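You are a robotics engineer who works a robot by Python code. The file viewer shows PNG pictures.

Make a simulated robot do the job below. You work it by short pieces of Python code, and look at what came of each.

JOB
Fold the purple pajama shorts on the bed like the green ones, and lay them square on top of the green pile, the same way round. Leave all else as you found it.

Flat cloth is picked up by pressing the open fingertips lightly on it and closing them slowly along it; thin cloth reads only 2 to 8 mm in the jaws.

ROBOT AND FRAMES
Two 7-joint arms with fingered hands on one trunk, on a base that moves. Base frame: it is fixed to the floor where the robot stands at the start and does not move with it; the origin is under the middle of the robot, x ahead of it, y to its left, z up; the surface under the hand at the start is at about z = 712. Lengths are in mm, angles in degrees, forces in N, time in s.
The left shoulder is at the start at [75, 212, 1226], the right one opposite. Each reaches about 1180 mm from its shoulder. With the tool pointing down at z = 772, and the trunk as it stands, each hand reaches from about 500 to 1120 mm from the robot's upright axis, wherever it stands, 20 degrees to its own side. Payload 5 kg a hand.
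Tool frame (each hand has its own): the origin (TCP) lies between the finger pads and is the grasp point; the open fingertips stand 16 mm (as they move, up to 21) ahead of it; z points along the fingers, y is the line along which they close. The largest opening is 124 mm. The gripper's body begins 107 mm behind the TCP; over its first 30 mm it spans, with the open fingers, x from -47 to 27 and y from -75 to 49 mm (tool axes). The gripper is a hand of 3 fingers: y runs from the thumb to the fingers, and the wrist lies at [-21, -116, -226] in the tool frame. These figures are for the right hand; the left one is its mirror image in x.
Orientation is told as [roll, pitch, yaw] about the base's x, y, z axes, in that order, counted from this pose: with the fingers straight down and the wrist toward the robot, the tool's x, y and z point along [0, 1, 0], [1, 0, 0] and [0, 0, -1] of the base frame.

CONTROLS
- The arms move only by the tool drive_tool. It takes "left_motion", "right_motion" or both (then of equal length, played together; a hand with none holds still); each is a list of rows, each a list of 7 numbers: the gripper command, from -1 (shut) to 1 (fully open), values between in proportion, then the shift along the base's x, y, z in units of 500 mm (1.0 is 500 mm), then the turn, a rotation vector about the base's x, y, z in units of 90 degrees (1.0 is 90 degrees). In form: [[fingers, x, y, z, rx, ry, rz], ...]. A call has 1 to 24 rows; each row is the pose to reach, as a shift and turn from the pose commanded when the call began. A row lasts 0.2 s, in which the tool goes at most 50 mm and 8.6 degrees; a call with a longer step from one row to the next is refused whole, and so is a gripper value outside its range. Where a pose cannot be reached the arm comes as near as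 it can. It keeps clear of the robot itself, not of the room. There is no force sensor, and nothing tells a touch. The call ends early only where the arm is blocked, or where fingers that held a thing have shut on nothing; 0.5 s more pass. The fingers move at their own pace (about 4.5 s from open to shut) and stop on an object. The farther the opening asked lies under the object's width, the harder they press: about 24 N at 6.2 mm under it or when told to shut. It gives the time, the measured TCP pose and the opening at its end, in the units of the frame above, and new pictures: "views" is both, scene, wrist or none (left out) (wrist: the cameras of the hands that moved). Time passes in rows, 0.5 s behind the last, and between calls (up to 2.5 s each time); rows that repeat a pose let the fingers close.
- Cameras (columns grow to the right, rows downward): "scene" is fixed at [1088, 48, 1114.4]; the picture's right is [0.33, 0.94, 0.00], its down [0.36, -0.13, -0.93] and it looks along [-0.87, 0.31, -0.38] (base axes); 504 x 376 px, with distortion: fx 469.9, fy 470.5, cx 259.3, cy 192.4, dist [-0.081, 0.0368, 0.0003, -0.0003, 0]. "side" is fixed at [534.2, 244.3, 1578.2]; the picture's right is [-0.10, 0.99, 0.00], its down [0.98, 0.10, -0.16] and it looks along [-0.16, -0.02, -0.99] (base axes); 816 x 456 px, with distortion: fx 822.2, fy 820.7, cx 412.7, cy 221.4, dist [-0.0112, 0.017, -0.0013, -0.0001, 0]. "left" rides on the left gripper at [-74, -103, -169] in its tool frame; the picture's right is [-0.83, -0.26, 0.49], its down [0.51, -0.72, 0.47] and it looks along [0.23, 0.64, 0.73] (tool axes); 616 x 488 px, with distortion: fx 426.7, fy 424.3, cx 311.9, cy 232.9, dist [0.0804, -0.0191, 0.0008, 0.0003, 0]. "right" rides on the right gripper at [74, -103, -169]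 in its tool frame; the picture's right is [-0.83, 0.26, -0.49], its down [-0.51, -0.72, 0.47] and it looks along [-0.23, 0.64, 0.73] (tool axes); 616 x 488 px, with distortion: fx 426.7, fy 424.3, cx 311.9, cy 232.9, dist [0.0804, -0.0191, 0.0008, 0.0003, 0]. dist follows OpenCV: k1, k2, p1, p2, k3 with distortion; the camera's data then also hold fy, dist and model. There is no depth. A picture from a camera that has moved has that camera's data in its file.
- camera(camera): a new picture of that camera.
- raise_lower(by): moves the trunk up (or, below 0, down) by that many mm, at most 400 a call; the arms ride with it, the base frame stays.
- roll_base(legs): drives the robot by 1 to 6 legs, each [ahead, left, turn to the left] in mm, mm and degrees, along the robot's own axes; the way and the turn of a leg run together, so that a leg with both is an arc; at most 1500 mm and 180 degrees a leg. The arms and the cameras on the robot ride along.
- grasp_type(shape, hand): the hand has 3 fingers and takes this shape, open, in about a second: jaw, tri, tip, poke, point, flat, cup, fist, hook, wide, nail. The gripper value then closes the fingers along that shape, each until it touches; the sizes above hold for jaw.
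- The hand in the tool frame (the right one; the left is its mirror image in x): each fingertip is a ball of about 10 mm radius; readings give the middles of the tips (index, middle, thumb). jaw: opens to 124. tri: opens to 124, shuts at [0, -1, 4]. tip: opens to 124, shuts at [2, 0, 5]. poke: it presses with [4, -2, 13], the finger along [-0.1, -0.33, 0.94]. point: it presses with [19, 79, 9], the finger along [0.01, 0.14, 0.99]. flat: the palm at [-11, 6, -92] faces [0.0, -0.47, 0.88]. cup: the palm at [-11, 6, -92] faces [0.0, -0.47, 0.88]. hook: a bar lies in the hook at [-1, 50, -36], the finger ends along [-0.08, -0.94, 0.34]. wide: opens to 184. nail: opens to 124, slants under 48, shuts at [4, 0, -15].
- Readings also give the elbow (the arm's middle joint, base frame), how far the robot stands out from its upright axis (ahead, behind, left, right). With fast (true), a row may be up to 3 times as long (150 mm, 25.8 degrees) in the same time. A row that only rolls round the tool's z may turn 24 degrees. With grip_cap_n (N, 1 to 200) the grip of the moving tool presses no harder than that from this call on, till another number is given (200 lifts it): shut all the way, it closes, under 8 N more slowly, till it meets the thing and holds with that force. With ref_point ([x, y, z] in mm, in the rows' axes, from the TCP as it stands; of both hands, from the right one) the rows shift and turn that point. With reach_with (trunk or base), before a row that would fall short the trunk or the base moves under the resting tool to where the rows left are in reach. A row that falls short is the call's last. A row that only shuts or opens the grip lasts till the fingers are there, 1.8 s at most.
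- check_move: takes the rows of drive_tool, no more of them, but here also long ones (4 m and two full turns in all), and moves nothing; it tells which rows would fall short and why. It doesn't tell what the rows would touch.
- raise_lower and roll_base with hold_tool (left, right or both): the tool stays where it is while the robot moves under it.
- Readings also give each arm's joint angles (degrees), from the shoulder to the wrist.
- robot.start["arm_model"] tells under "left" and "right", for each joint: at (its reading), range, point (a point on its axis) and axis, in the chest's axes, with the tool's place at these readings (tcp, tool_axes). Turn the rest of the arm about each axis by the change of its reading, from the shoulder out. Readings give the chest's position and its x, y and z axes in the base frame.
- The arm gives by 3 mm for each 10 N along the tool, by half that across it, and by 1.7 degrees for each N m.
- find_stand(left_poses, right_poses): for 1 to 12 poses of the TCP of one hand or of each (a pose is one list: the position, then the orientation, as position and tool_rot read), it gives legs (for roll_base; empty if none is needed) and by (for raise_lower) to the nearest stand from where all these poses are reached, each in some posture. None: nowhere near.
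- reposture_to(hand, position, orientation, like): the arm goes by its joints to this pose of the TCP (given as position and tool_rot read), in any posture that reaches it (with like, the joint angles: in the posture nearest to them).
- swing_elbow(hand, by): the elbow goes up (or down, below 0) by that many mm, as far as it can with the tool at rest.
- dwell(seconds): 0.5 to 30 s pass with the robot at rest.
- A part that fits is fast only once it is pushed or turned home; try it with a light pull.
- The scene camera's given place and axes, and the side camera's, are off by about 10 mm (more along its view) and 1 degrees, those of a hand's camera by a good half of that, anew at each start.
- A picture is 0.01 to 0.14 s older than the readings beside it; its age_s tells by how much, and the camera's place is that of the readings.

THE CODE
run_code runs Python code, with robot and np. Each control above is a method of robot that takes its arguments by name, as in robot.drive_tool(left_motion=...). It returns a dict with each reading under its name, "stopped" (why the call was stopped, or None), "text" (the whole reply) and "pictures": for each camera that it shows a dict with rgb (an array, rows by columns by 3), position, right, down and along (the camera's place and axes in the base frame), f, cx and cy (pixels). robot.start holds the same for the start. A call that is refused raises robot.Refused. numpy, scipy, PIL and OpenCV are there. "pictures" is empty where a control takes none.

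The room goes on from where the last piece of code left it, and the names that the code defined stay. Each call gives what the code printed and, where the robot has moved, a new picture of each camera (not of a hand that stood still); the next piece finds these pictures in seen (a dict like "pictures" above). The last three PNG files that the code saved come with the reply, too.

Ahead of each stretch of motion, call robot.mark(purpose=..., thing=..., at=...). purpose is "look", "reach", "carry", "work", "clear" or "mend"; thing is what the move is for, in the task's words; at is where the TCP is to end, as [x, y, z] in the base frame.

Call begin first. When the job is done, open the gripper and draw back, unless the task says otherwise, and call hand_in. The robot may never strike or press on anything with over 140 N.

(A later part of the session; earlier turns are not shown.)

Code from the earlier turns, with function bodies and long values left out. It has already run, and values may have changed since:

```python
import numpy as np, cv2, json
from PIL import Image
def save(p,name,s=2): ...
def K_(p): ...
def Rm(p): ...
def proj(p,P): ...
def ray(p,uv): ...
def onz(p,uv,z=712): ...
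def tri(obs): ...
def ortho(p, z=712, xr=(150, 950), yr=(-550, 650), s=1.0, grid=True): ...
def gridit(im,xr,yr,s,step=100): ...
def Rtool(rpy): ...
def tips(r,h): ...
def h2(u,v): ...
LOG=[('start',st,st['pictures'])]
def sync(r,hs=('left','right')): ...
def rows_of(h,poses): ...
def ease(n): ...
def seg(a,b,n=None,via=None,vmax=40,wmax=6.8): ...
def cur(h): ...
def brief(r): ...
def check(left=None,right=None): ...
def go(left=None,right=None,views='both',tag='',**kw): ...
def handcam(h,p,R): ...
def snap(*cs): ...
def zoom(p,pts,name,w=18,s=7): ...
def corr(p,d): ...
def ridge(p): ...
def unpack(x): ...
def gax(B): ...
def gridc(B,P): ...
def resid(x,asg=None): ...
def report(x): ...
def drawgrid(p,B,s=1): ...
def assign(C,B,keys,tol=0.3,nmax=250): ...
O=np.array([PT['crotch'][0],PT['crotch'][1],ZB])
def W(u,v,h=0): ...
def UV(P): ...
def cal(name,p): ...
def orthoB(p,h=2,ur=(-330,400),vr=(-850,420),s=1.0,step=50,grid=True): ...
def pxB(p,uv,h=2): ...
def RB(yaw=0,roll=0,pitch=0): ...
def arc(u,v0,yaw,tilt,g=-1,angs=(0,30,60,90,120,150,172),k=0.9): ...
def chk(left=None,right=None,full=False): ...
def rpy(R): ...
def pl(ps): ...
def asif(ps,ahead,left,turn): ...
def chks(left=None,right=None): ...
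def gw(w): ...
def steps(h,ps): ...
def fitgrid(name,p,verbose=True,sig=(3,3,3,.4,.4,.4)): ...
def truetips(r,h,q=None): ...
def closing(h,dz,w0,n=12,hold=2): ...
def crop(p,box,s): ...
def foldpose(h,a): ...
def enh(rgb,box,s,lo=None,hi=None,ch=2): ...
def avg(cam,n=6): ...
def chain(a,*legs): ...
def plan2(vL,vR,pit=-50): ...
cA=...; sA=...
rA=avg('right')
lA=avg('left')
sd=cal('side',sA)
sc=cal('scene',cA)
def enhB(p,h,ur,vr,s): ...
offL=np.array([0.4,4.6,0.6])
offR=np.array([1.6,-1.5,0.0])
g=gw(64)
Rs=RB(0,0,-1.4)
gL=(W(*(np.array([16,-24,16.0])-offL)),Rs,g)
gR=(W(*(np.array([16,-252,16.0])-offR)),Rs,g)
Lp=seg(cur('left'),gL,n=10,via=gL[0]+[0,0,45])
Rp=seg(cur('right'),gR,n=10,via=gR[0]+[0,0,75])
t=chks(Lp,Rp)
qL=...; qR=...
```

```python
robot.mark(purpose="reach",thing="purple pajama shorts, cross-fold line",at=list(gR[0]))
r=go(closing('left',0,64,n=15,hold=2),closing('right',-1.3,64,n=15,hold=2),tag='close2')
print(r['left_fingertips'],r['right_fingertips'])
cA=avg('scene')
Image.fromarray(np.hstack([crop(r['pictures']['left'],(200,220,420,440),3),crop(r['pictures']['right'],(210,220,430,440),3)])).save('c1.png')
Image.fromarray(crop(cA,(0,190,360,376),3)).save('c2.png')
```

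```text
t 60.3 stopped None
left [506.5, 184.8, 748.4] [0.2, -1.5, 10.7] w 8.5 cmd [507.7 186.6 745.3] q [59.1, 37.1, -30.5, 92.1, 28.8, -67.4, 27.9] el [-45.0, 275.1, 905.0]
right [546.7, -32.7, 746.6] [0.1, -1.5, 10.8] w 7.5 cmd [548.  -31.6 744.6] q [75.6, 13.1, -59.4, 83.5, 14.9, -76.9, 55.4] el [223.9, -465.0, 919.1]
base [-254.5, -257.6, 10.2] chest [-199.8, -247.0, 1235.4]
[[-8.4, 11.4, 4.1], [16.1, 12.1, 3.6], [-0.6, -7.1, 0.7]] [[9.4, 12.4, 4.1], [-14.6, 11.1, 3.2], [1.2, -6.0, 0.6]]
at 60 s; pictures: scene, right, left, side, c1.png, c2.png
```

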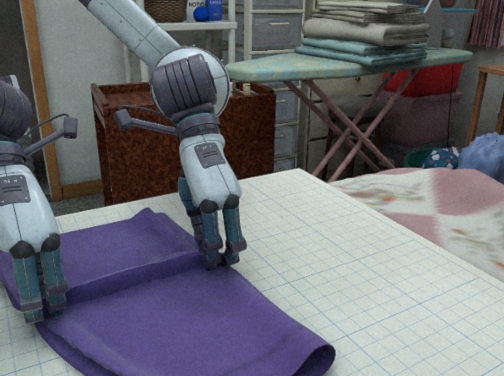

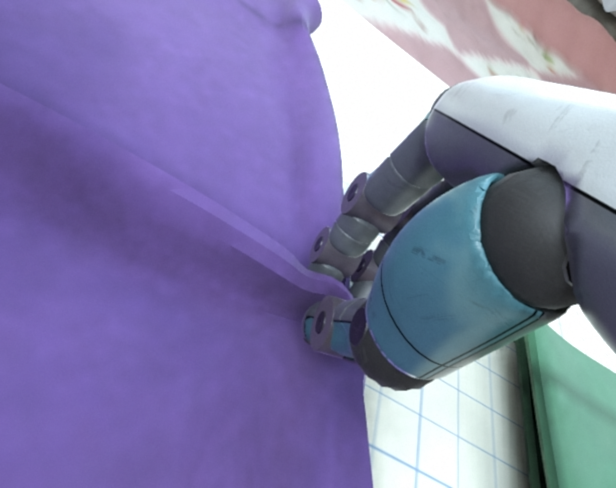

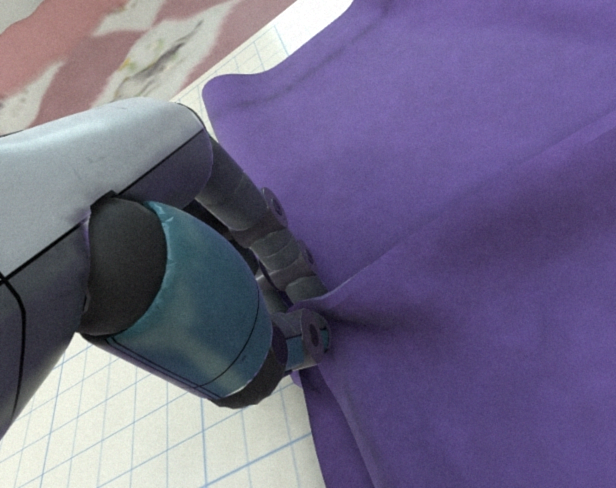

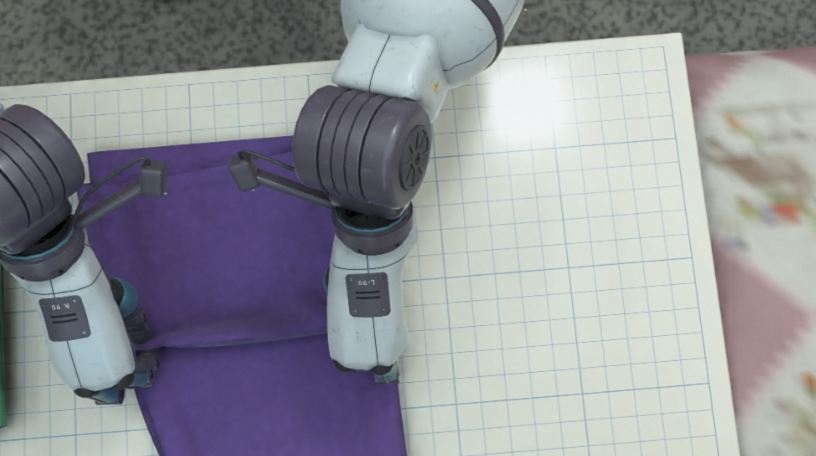

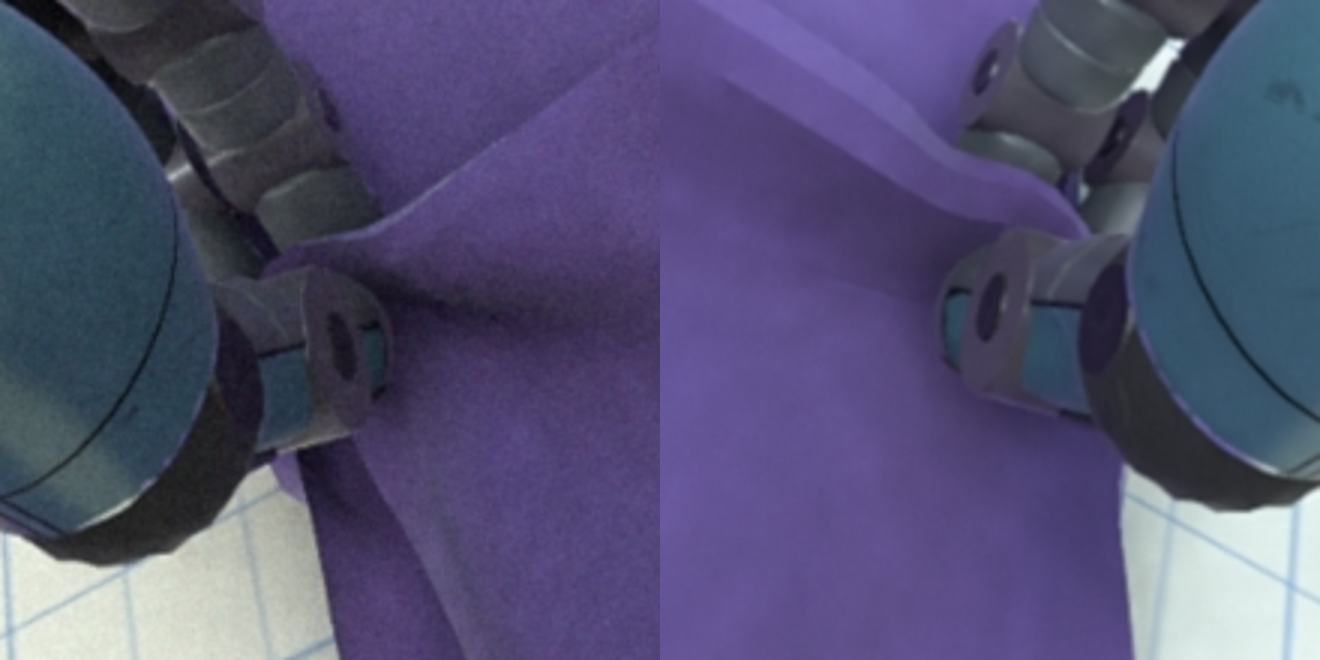

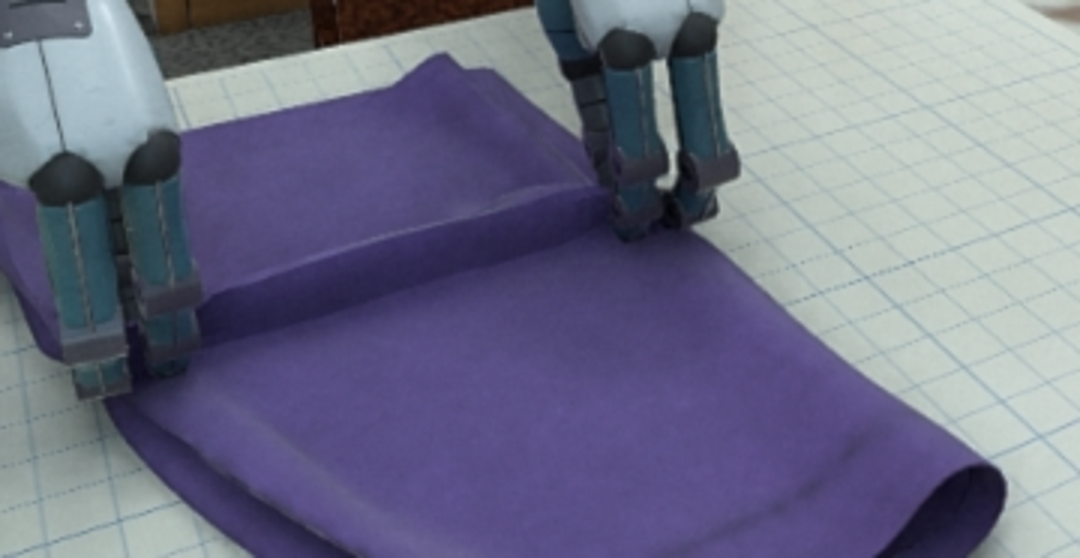

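```python
uL=UV(cur('left')[0])[0]; uR=UV(cur('right')[0])[0]; print(uL,uR)
Lp=chain(cur('left'),((W(uL[0],uL[1]+2,22),Rs,-1),2),((W(uL[0],uL[1]+21,22),Rs,-1),4))
Rp=chain(cur('right'),((W(uR[0],uR[1]+2,22),Rs,-1),2),((W(uR[0],uR[1]+25,22),Rs,-1),4),((W(uR[0],uR[1]+25,25),Rs,gw(26)),5),((W(uR[0],uR[1]-14,34),RB(12,0,-1.4),gw(64)),7))
Lp=Lp+[Lp[-1]]*(len(Rp)-len(Lp))
t=chks(Lp,Rp); print(t)
if 'every row' in t:
    robot.mark(purpose="mend",thing="purple pajama shorts, lower half's edge",at=list(Rp[-1][0]))
    r=go(Lp,Rp,tag='stagger')
    cA=avg('scene'); rA=avg('right'); sA=avg('side'); qR,TR=truetips(r,'right'); qR=corr(qR,np.zeros(6)); qR['rgb']=rA['rgb']
    Image.fromarray(crop(cA,(0,190,360,376),3)).save('c2.png')
    Image.fromarray(np.hstack([enhB(p,3,(-100,110),(-330,-200),3.2) for p in (cal('side',sA),cal('scene',cA),qR)])).save('o1.png')
```

```text
[ 15.6 -28.6  15.4] [  14.4 -250.5   14.7]
every row is in reach
t 65.8 stopped None
left [503.4, 205.6, 754.2] [0.2, -1.4, 10.7] w 7.0 cmd [503.8 207.2 751.9] q [59.1, 38.6, -29.5, 91.8, 30.6, -67.0, 26.5] el [-50.3, 284.9, 911.0]
right [549.3, -46.3, 764.4] [-0.1, -1.5, 22.7] w 61.8 cmd [550.6 -45.4 763.9] q [77.0, 17.2, -59.2, 86.2, 23.2, -71.4, 43.8] el [232.3, -497.0, 931.9]
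base [-254.6, -257.6, 10.2] chest [-199.4, -246.9, 1235.4]
right n 400 d [ 0.61 -0.12  0.53  0.03 -0.06  0.16] med 0.15
right told [[51.2, -248.3, 30.1], [57.0, -271.9, 30.4], [-28.2, -274.9, 30.8]] 
   true [[51.9, -249.0, 30.2], [57.8, -272.6, 30.6], [-27.4, -275.7, 31.0]]
at 66 s; pictures: scene, right, left, side, c2.png, o1.png
```

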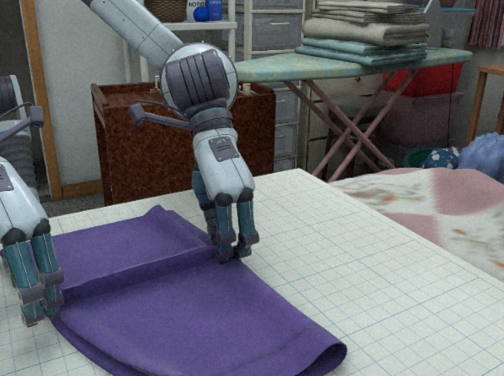

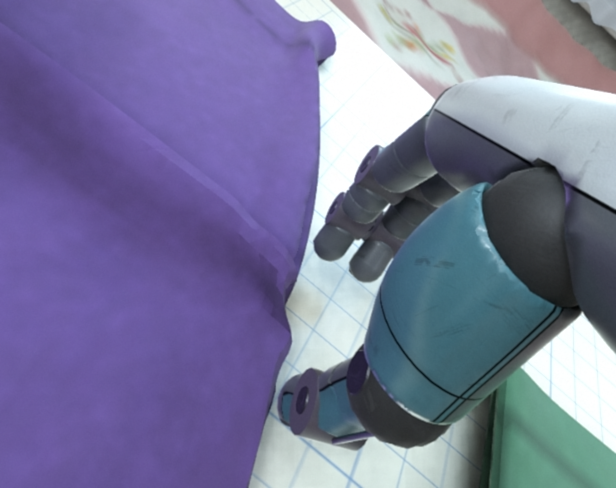

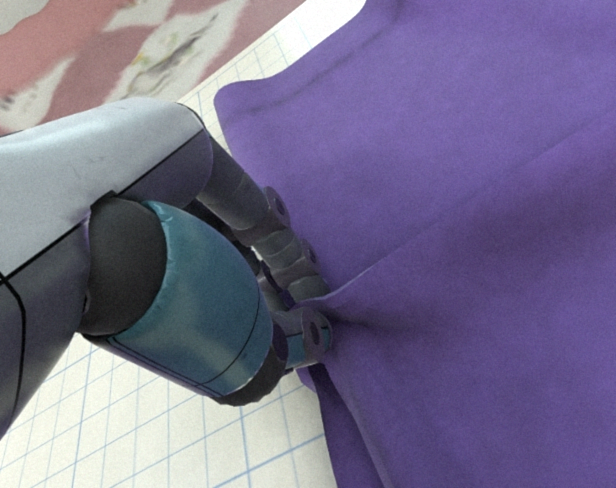

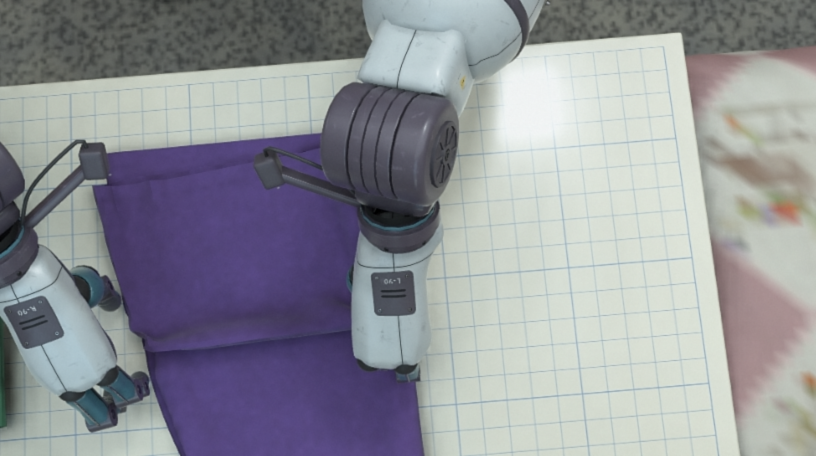

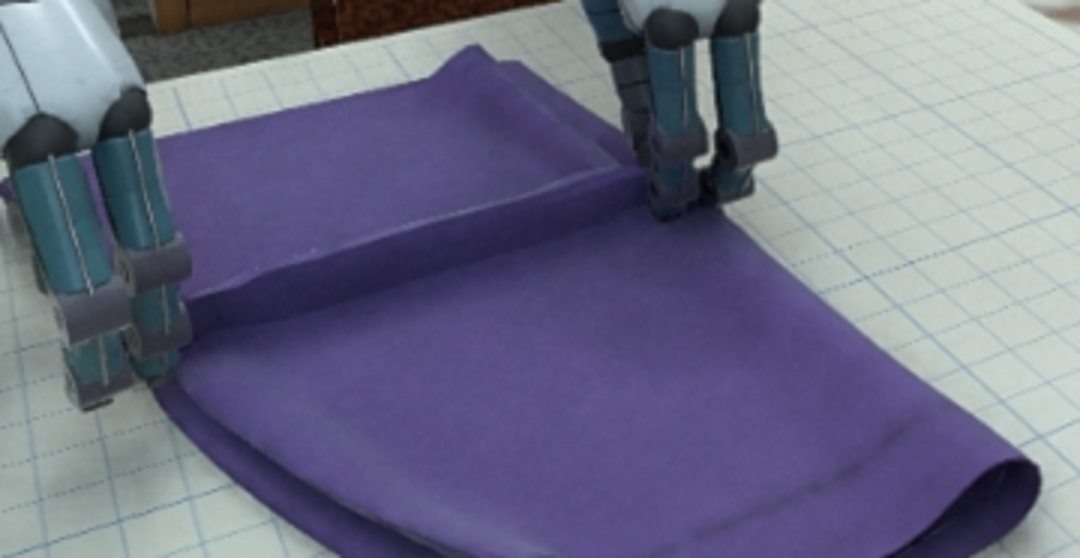

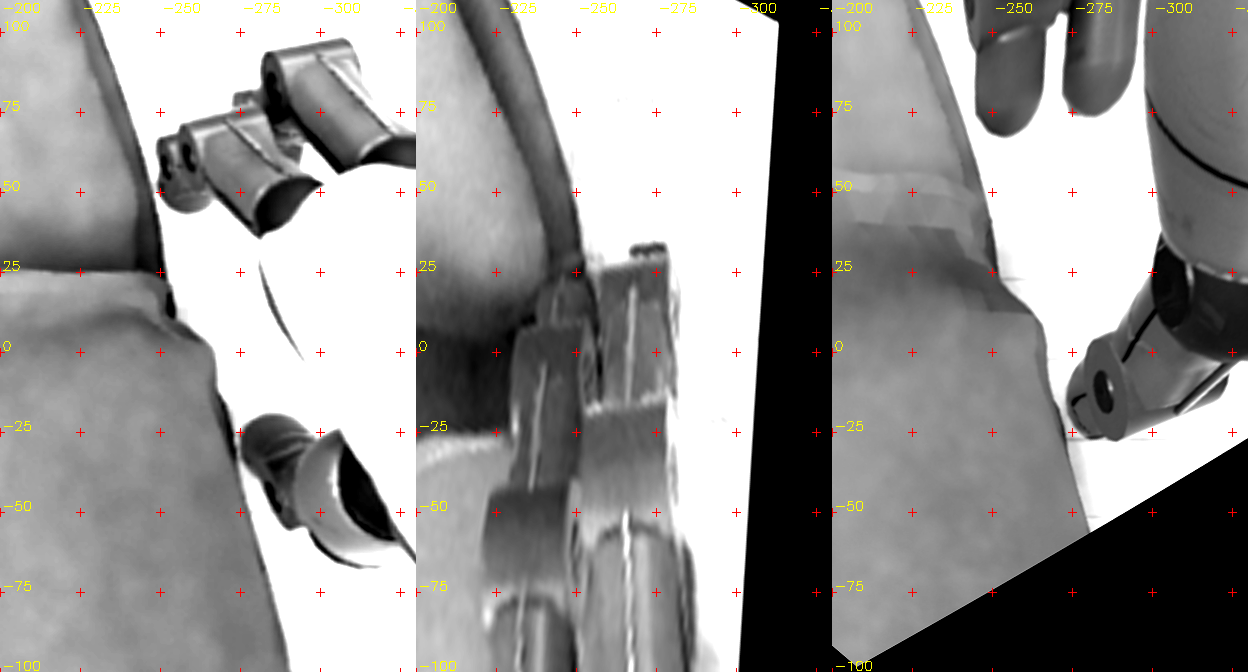

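```python
sd=cal('side',sA); sc=cal('scene',cA)
def prof(p,u,h,vs=np.arange(-262,-224,1.0)):
    uv=proj(p,np.array([W(u,v,h) for v in vs])).astype(np.float32)
    return cv2.remap(p['rgb'][...,1],uv[:,0][None],uv[:,1][None],cv2.INTER_LINEAR)[0]
print(np.arange(-262,-224,1))
for u in (40,72,90):
    for nm,p in (('side',sd),('right',qR),('scene',sc)): print(u,nm,prof(p,u,2).tolist())
Image.fromarray(np.hstack([enhB(p,2,(0,130),(-280,-195),5) for p in (sd,sc,qR)])).save('o1.png')
```

```text
[-262 -261 -260 -259 -258 -257 -256 -255 -254 -253 -252 -251 -250 -249
 -248 -247 -246 -245 -244 -243 -242 -241 -240 -239 -238 -237 -236 -235
 -234 -233 -232 -231 -230 -229 -228 -227 -226 -225]
40 side [157, 156, 153, 151, 150, 147, 144, 141, 138, 136, 133, 113, 70, 42, 40, 41, 40, 40, 40, 43, 48, 52, 53, 54, 54, 55, 55, 56, 56, 56, 56, 57, 58, 59, 61, 62, 62, 63]
40 right [208, 204, 200, 199, 201, 199, 196, 194, 191, 189, 188, 179, 107, 61, 65, 70, 71, 72, 74, 79, 80, 79, 79, 78, 77, 77, 75, 76, 77, 75, 73, 73, 74, 71, 69, 68, 67, 68]
40 scene [143, 144, 144, 141, 139, 138, 136, 131, 127, 125, 124, 95, 56, 40, 42, 44, 44, 44, 44, 42, 41, 41, 40, 49, 59, 61, 62, 63, 64, 64, 65, 66, 68, 69, 71, 73, 74, 74]
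72 side [76, 83, 92, 102, 109, 119, 139, 154, 154, 155, 157, 158, 157, 152, 148, 151, 155, 154, 152, 142, 108, 70, 57, 55, 54, 53, 53, 56, 60, 63, 65, 65, 65, 66, 66, 66, 67, 67]
72 right [186, 128, 95, 83, 80, 76, 72, 68, 65, 63, 61, 61, 59, 57, 71, 140, 211, 228, 227, 225, 172, 94, 84, 82, 79, 80, 89, 95, 96, 96, 96, 97, 97, 96, 95, 96, 95, 95]
72 scene [139, 139, 140, 144, 143, 145, 147, 149, 151, 152, 152, 151, 145, 137, 139, 143, 143, 141, 138, 123, 89, 59, 58, 58, 58, 57, 55, 53, 50, 48, 47, 44, 41, 41, 46, 56, 69, 69]
90 side [176, 176, 176, 178, 179, 180, 182, 183, 183, 183, 182, 184, 183, 178, 169, 176, 183, 183, 182, 181, 181, 181, 179, 178, 177, 163, 109, 63, 58, 60, 58, 56, 54, 55, 59, 65, 69, 70]
90 right [76, 77, 77, 78, 78, 79, 80, 80, 78, 78, 77, 75, 75, 74, 73, 72, 71, 112, 220, 245, 245, 245, 245, 244, 243, 241, 186, 102, 89, 87, 83, 81, 80, 91, 99, 98, 97, 97]
90 scene [155, 156, 159, 161, 162, 163, 167, 167, 168, 171, 172, 172, 167, 159, 162, 168, 168, 169, 169, 167, 163, 159, 155, 152, 147, 124, 80, 58, 58, 61, 63, 63, 62, 59, 56, 53, 50, 46]
at 66 s; pictures: o1.png
```

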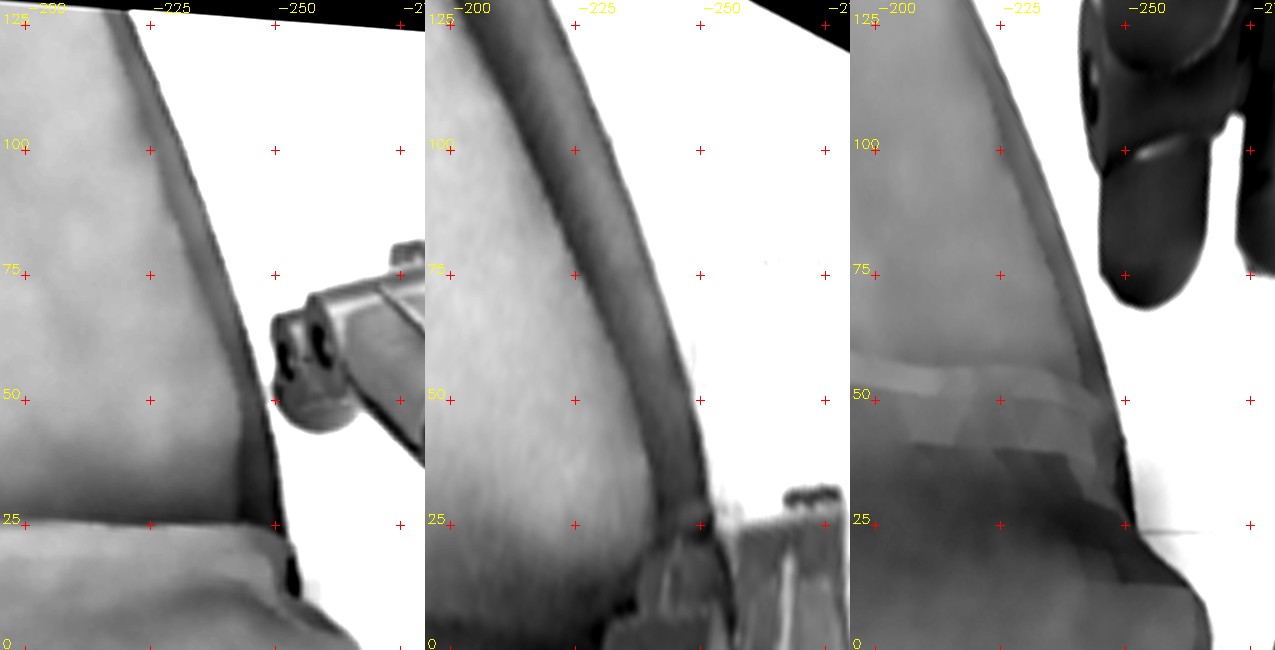

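```python
offR=np.array([1.0,-1.0,0.0])
Rg=RB(-6,18,-3.6)
def tipsT(w): return np.array([[9,w/2+10,4.7],[-16,w/2+10,5.0],[0,-w/2-10.3,3.2]])
w0=50
mid=W(*(np.array([58,-248.5,8.0])-offR)); pT=mid-Rg@tipsT(w0)[1]
print(UV(pT+tipsT(w0)@Rg.T).round(1),UV(pT))
gR=(pT,Rg,gw(w0))
Rp=seg(cur('right'),gR,n=9,via=pT+W(0,-4,32)-O); print(steps('right',Rp),UV([p[0] for p in Rp]).round().tolist())
t=chks(None,Rp); print(t)
if 'every row' in t:
    robot.mark(purpose="reach",thing="purple pajama shorts, lower half's edge",at=list(pT))
    r=go(right=Rp,tag='down3'); print(r['right_fingertips'])
    qR,TR=truetips(r,'right'); cA=avg('scene'); rA=avg('right')
    Image.fromarray(np.hstack([crop(cA,(0,230,130,376),5),crop(rA,(250,200,432,446),3)[:730]])).save('c1.png')
```

```text
[[  59.6 -224.    16.1]
 [  57.  -247.5    8. ]
 [ -11.2 -224.6   12.8]] [[  23.61562243 -229.78610964   16.81484105]]
(np.float64(6.3), np.float64(3.6)) [[16.0, -260.0, 36.0], [17.0, -255.0, 38.0], [19.0, -249.0, 39.0], [21.0, -243.0, 38.0], [22.0, -238.0, 36.0], [23.0, -235.0, 32.0], [23.0, -232.0, 27.0], [24.0, -231.0, 21.0], [24.0, -230.0, 17.0]]
every row is in reach
t 68.1 stopped None
left [503.4, 205.4, 754.4] [0.2, -1.4, 10.7] w 7.0 cmd [503.8 207.2 751.9] q [59.0, 38.6, -29.5, 91.7, 30.6, -66.9, 26.5] el [-49.9, 284.0, 911.0]
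right [552.5, -11.1, 748.4] [18.3, -1.4, 4.2] w 50.2 cmd [553.2  -9.5 746.7] q [70.0, 13.4, -51.9, 84.6, 16.7, -66.8, 63.7] el [195.9, -474.9, 889.1]
base [-254.5, -257.7, 10.2] chest [-199.6, -247.2, 1235.7]
[[8.7, 33.9, 5.1], [-15.6, 34.8, 5.3], [0.5, -34.7, 3.6]]
right n 400 d [ 0.06  0.23  0.83 -0.18 -0.08  0.24] med 0.13
right told [[57.5, -225.3, 17.2], [55.9, -248.3, 9.4], [-11.6, -225.6, 14.4]] 
   true [[58.5, -225.6, 17.0], [57.0, -248.6, 9.3], [-10.6, -226.2, 14.0]]
at 68 s; pictures: scene, right, side, c1.png
```

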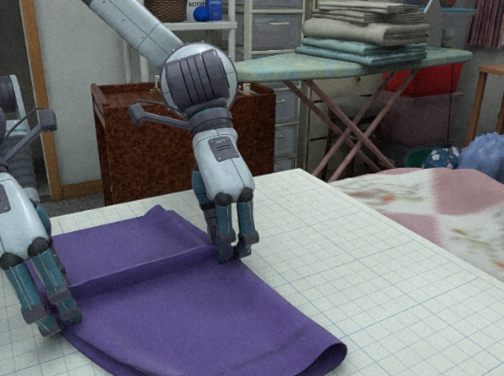

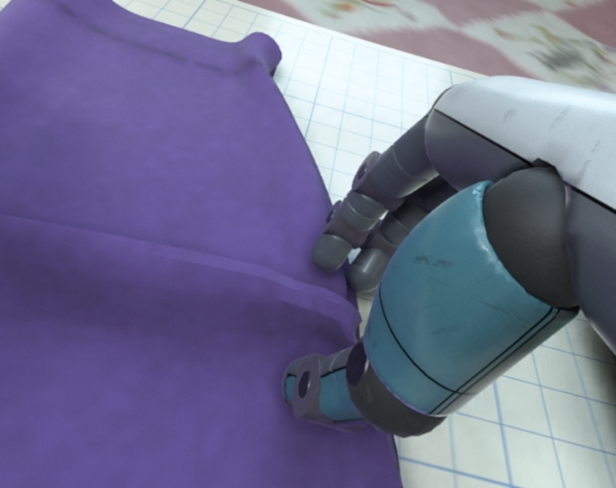

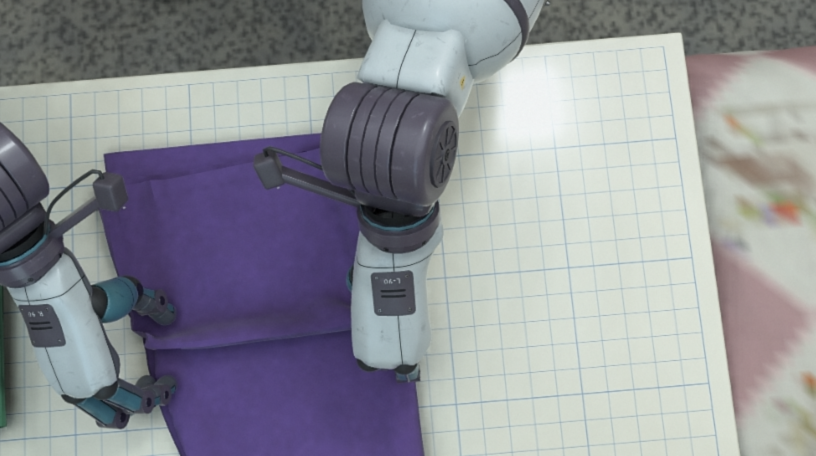

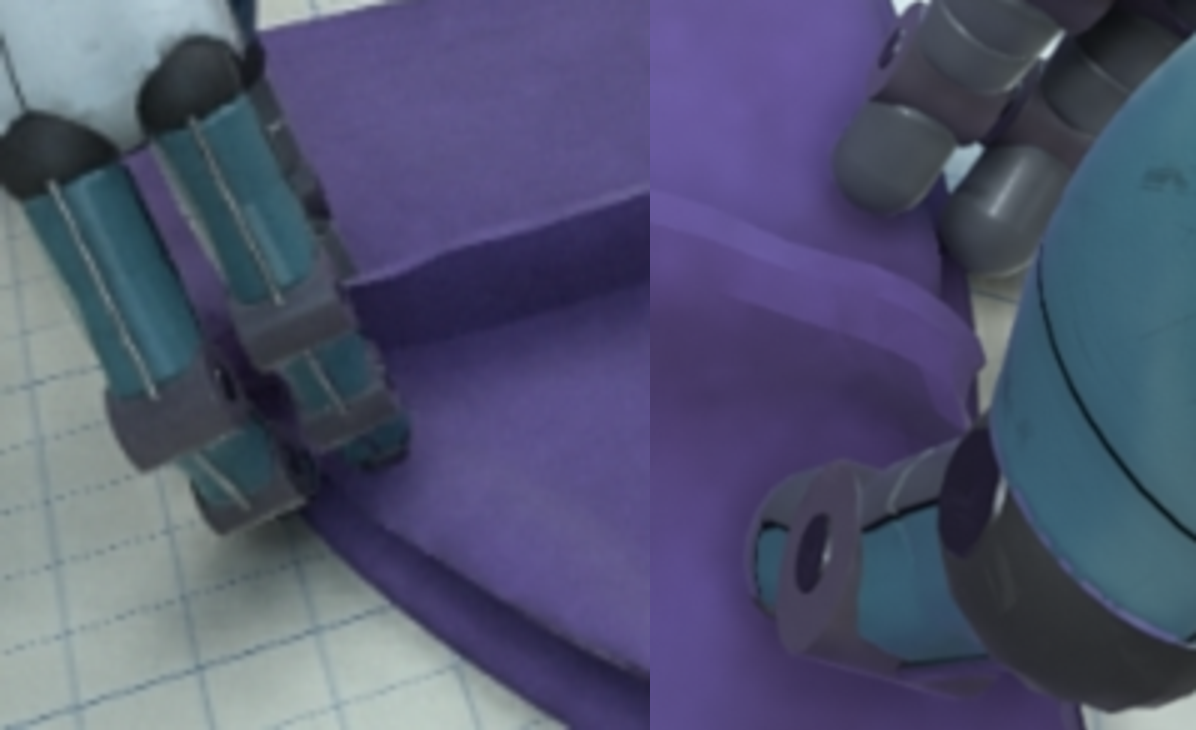

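```python
p0=cur('right')[0]; ydir=Rg[:,1].copy(); ydir[2]=0; ydir/=np.linalg.norm(ydir)
Rp=[(p0+[0,0,-1.2],Rg,gw(w0))]
for w in np.linspace(w0,0,15)[1:]:
    s=(w0-max(w,6))/2
    Rp.append((p0-ydir*s+[0,0,-1.2-1.6*s/22],Rg,gw(w)))
Rp+= [Rp[-1]]*2
robot.mark(purpose="reach",thing="purple pajama shorts, cross-fold line",at=list(Rp[-1][0]))
r=go(right=Rp,tag='close3'); print(r['right_fingertips'])
qR,TR=truetips(r,'right'); cA=avg('scene'); rA=avg('right')
Image.fromarray(np.hstack([crop(cA,(0,230,130,376),5),crop(rA,(250,200,432,446),3)[:730]])).save('c1.png')
```

```text
t 72.2 stopped None
left [503.1, 205.6, 754.3] [0.2, -1.4, 10.7] w 7.0 cmd [503.8 207.2 751.9] q [59.1, 38.6, -29.5, 91.8, 30.6, -67.0, 26.5] el [-50.0, 285.0, 911.0]
right [531.5, -12.2, 747.3] [18.3, -1.7, 4.2] w 8.5 cmd [531.3 -11.  743.9] q [68.7, 14.5, -52.7, 88.1, 15.5, -68.1, 65.4] el [188.9, -485.0, 881.9]
base [-254.6, -257.6, 10.2] chest [-199.7, -247.0, 1235.1]
[[9.7, 12.9, 5.7], [-15.7, 13.1, 3.3], [0.1, -4.7, 0.4]]
right n 400 d [ 0.17  0.29  0.91 -0.18 -0.03  0.24] med 0.15
right told [[15.9, -218.9, 15.4], [13.5, -243.7, 9.7], [-2.8, -227.6, 16.9]] 
   true [[16.9, -219.3, 15.0], [14.6, -244.0, 9.4], [-1.8, -228.0, 16.5]]
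at 72 s; pictures: scene, right, side, c1.png
```

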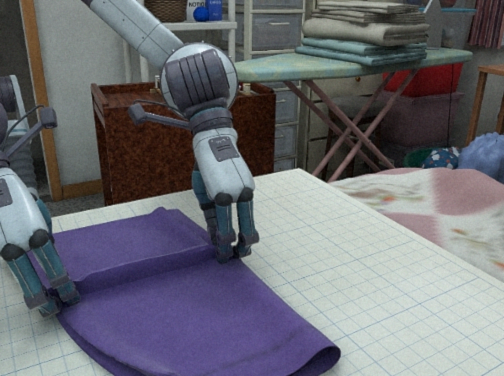

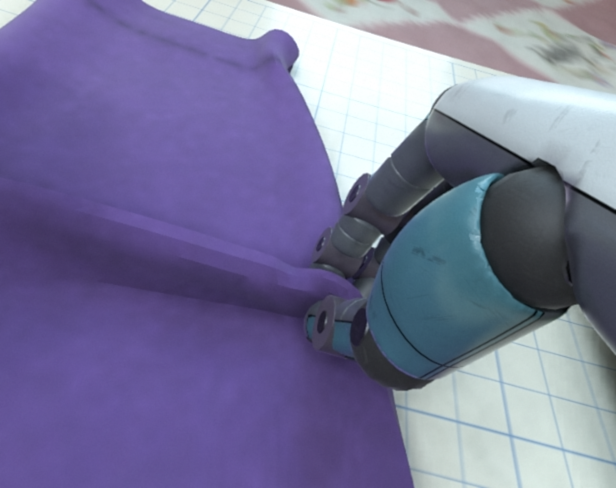

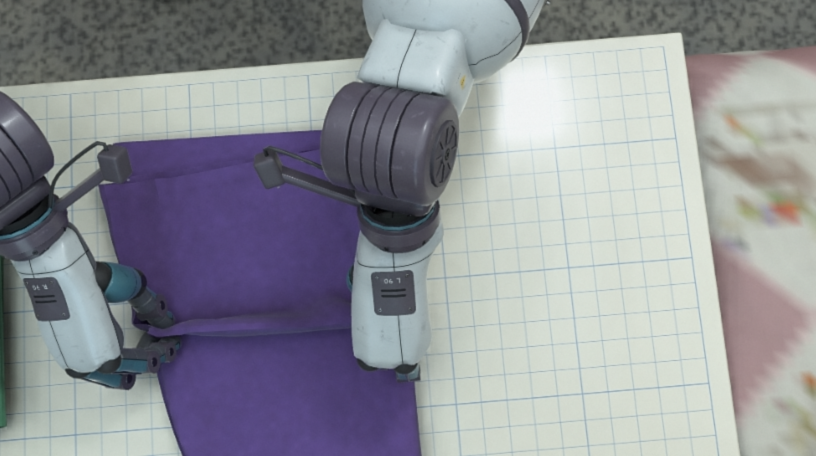

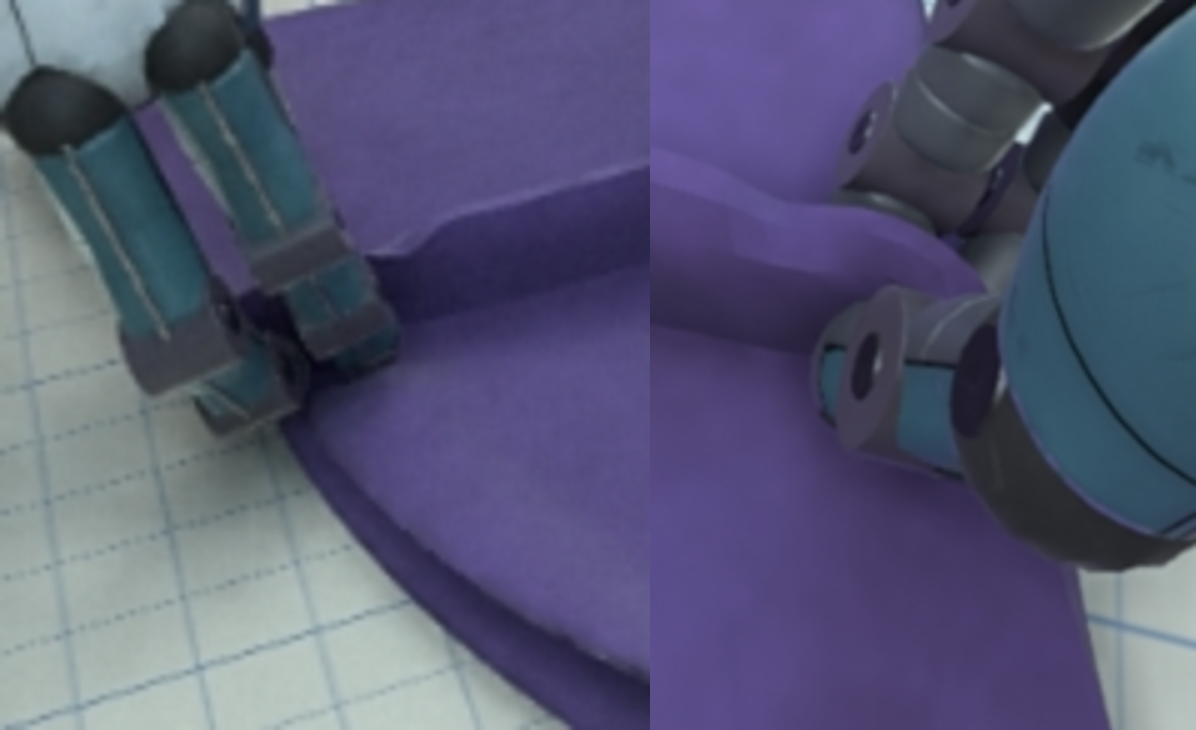

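```python
def getlog(tag): return [l for l in LOG if l[0]==tag][-1][1]
ims=[]
for tg in ('down3','close3'):
    q=fitgrid('right',getlog(tg)['pictures']['right'])
    ims.append(orthoB(q,h=3,ur=(-60,330),vr=(-290,-60),s=2.4,step=25))
Image.fromarray(np.hstack(ims)).save('o1.png')
sA=avg('side'); sd=cal('side',sA)
Image.fromarray(enhB(sd,3,(-220,140),(-320,40),2.6)).save('o2.png')
lA=avg('left'); Image.fromarray(crop(lA,(180,0,616,488),2)).save('c1.png')
```

```text
right n 400 d [ 0.3   0.39  0.94 -0.2  -0.05  0.25] med 0.15
right n 400 d [ 0.15  0.24  0.91 -0.18 -0.04  0.24] med 0.15
at 72 s; pictures: o1.png, o2.png, c1.png
```

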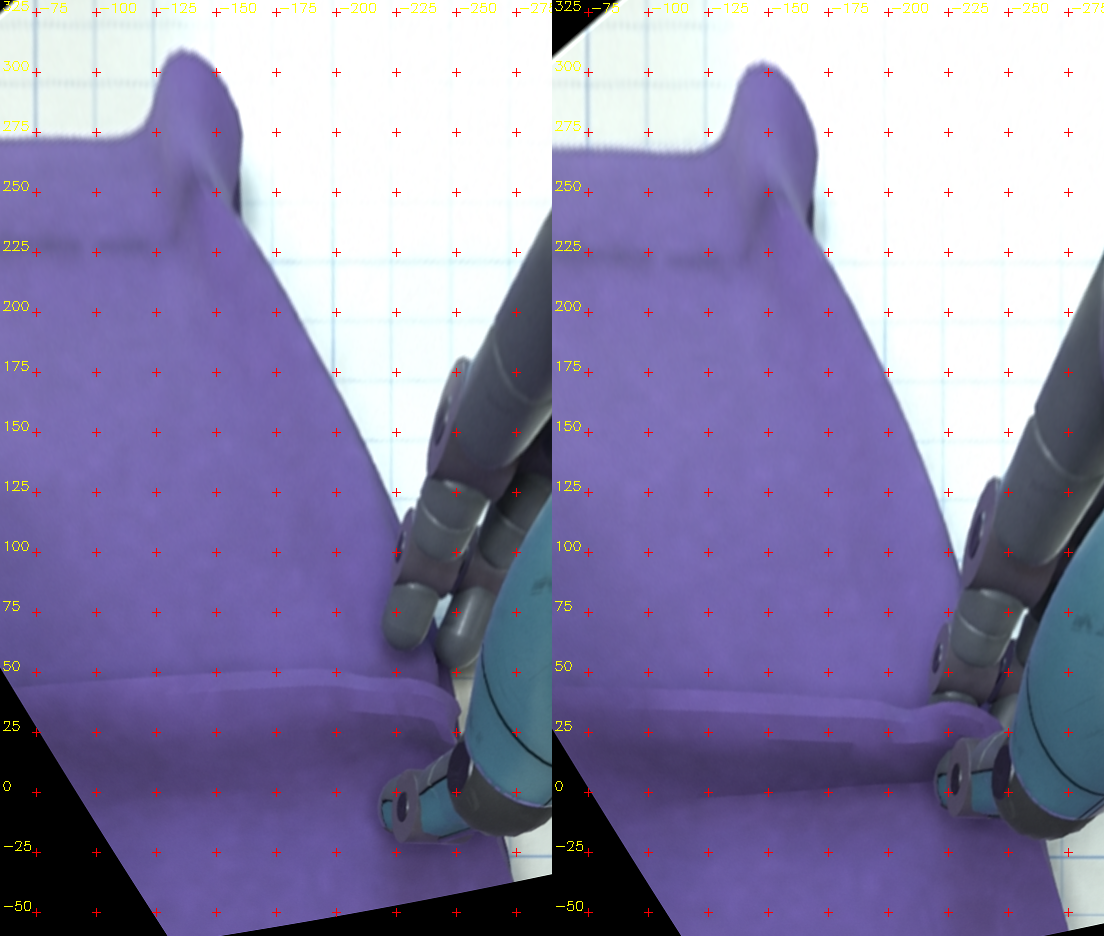

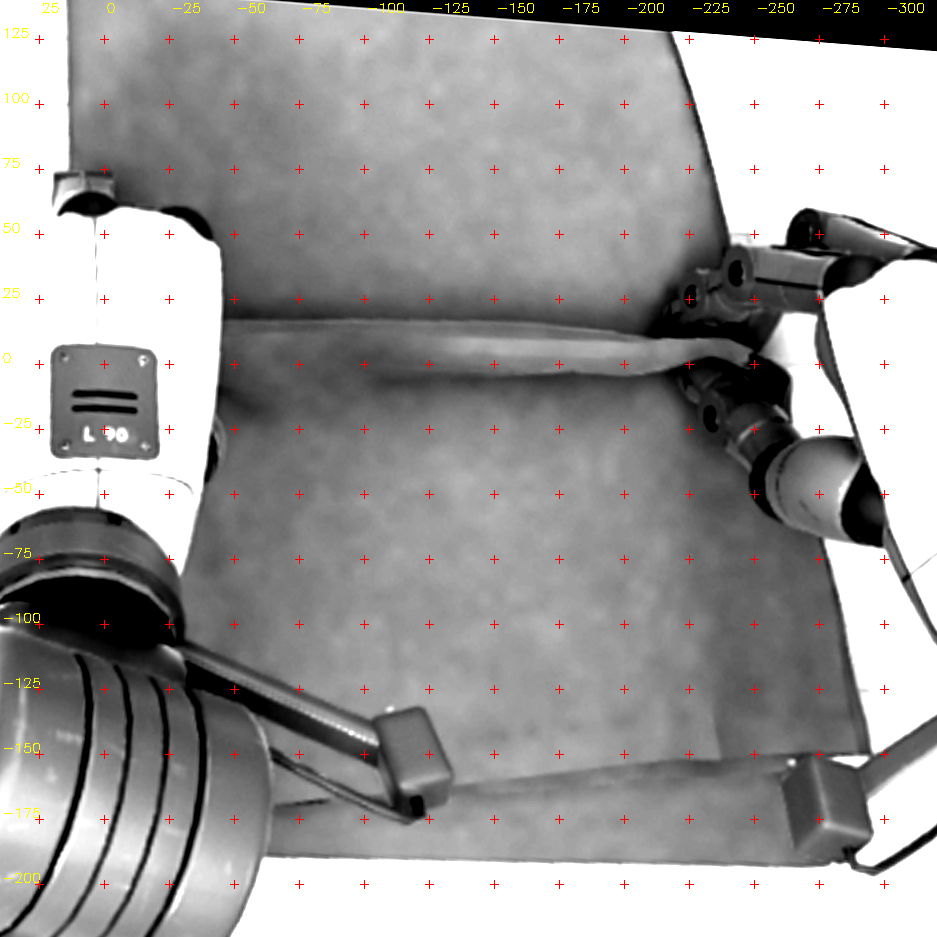

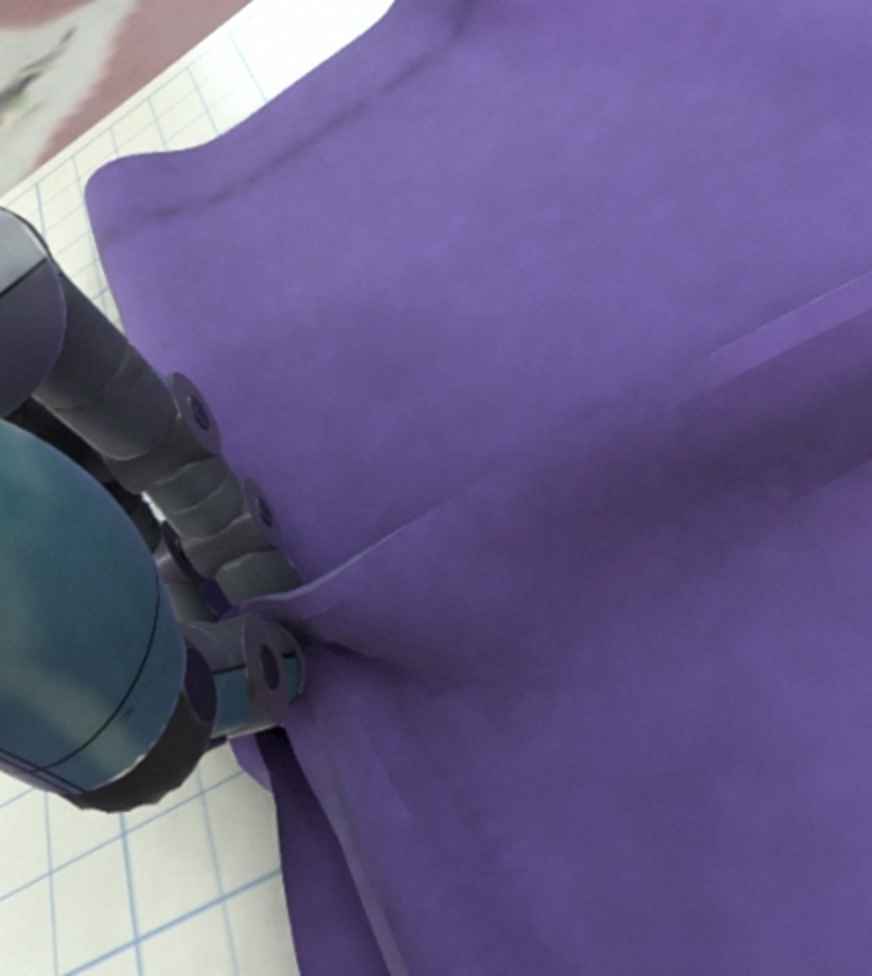

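```python
uR=UV(cur('right')[0])[0]; print(uR)
Rn=RB(4,8,-1.4)
Rp=chain(cur('right'),((W(uR[0],uR[1]+2,22),RB(-4,15,-3),-1),2),((W(uR[0],uR[1]+33,21),Rn,-1),7))
t=chks(None,Rp); print(t)
if 'every row' in t:
    robot.mark(purpose="mend",thing="purple pajama shorts, lower half's edge",at=list(Rp[-1][0]))
    r=go(right=Rp,tag='stagger2')
    cA=avg('scene'); sA=avg('side'); sd=cal('side',sA)
    Image.fromarray(crop(cA,(0,190,360,376),3)).save('c2.png')
    Image.fromarray(enhB(sd,3,(-220,140),(-320,40),2.6)).save('o2.png')
```

```text
[   1.77129851 -227.17354144   14.01484105]
every row is in reach
t 74.6 stopped None
left [503.3, 205.5, 754.2] [0.2, -1.4, 10.7] w 7.0 cmd [503.8 207.2 751.9] q [59.0, 38.5, -29.5, 91.7, 30.6, -66.9, 26.5] el [-50.0, 283.9, 912.1]
right [524.2, 20.4, 752.0] [8.0, -1.9, 14.6] w 5.8 cmd [525.1  21.4 750.9] q [74.2, 11.2, -58.3, 84.0, 17.7, -71.0, 55.6] el [215.8, -450.8, 910.0]
base [-254.6, -257.6, 10.2] chest [-199.6, -247.1, 1235.9]
at 75 s; pictures: scene, right, side, c2.png, o2.png
```

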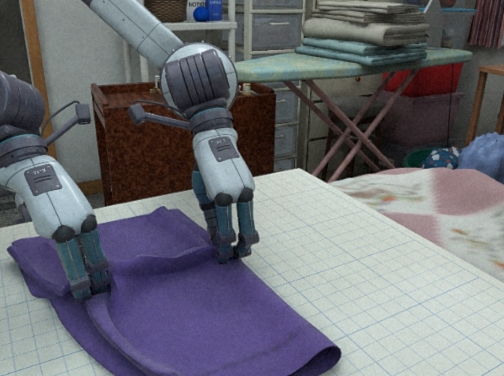

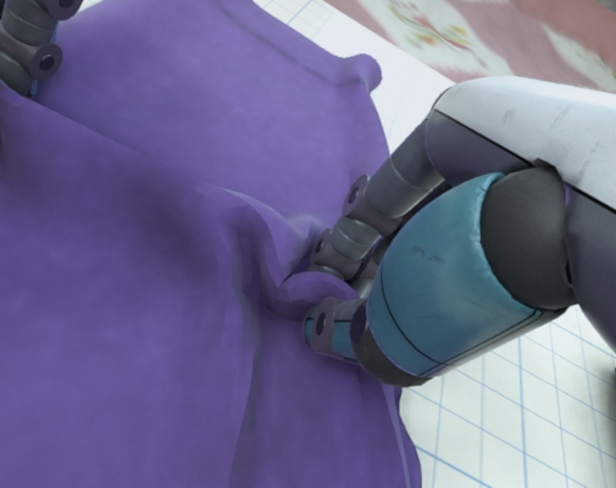

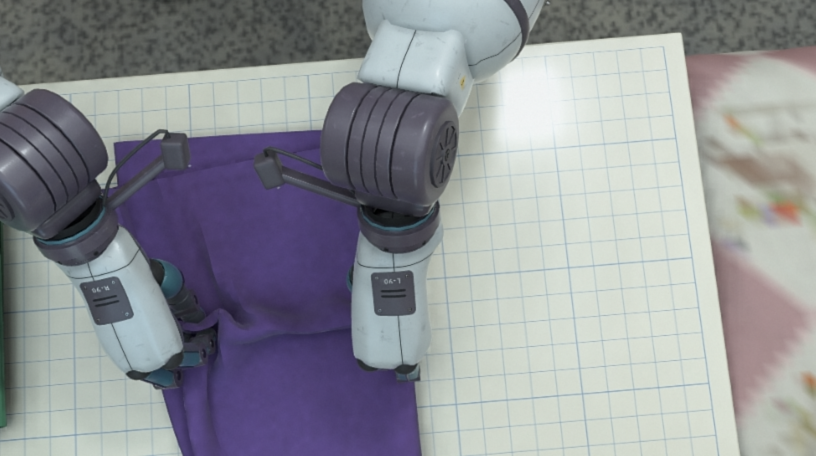

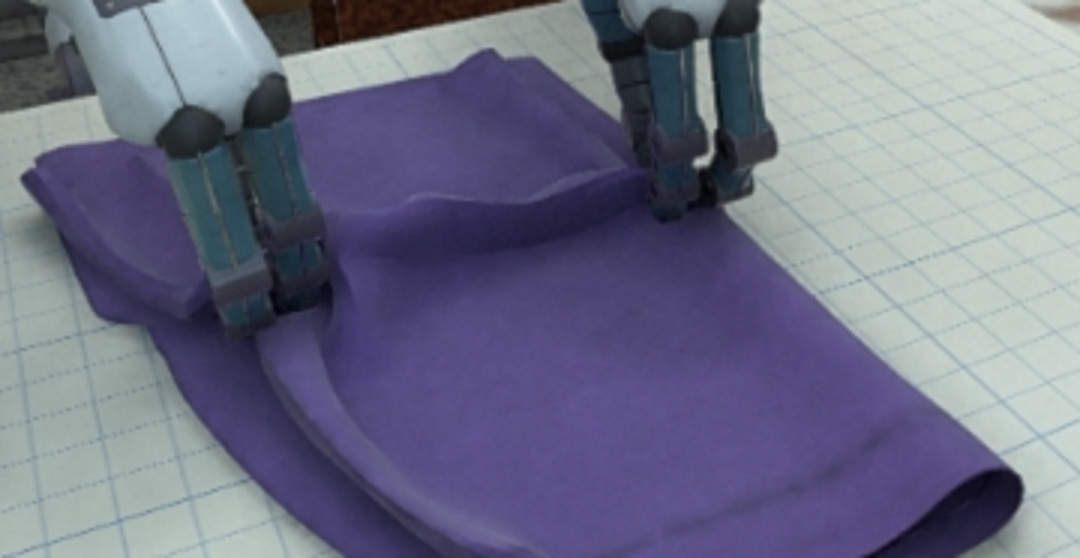

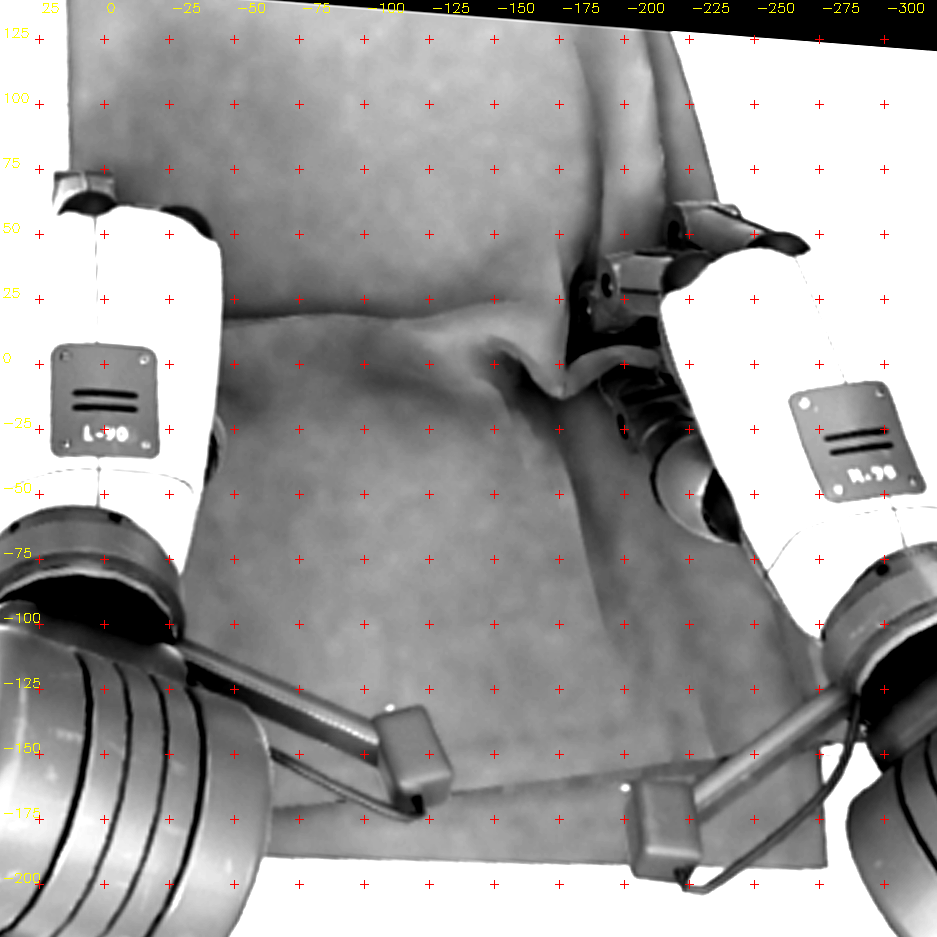

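```python
uR=UV(cur('right')[0])[0]
Rp=chain(cur('right'),((W(uR[0],uR[1],27),Rn,gw(26)),5),((W(uR[0],uR[1]-3,38),Rn,gw(46)),4),((W(3,-240,42),RB(12,6,-1.4),gw(56)),4))
t=chks(None,Rp); print(t)
if 'every row' in t:
    robot.mark(purpose="reach",thing="purple pajama shorts, lower half's edge",at=list(Rp[-1][0]))
    r=go(right=Rp,tag='stagger3')
    cA=avg('scene'); rA=avg('right'); sA=avg('side'); qR,TR=truetips(r,'right'); qR['rgb']=rA['rgb']
    Image.fromarray(crop(cA,(0,190,360,376),3)).save('c2.png')
    Image.fromarray(np.hstack([enhB(p,3,(-100,110),(-300,-170),3.2) for p in (cal('side',sA),cal('scene',cA),qR)])).save('o1.png')
```

```text
every row is in reach
t 78.2 stopped None
left [503.3, 205.6, 754.2] [0.2, -1.4, 10.7] w 7.0 cmd [503.8 207.2 751.9] q [59.0, 38.6, -29.5, 91.7, 30.6, -67.0, 26.5] el [-50.0, 284.0, 910.9]
right [534.6, -25.1, 772.8] [5.4, -2.7, 22.5] w 54.2 cmd [534.9 -23.4 771.9] q [75.7, 17.1, -58.1, 88.1, 24.4, -69.0, 46.4] el [225.8, -498.1, 924.9]
base [-254.6, -257.6, 10.2] chest [-199.5, -246.9, 1235.7]
right n 400 d [-0.32  1.52  1.7  -0.14 -0.17  0.26] med 0.11
right told [[37.6, -224.9, 40.4], [41.5, -249.1, 38.3], [-33.3, -249.6, 37.8]] 
   true [[38.4, -225.8, 38.9], [42.4, -250.0, 36.8], [-32.4, -250.7, 36.1]]
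at 78 s; pictures: scene, right, side, c2.png, o1.png
```

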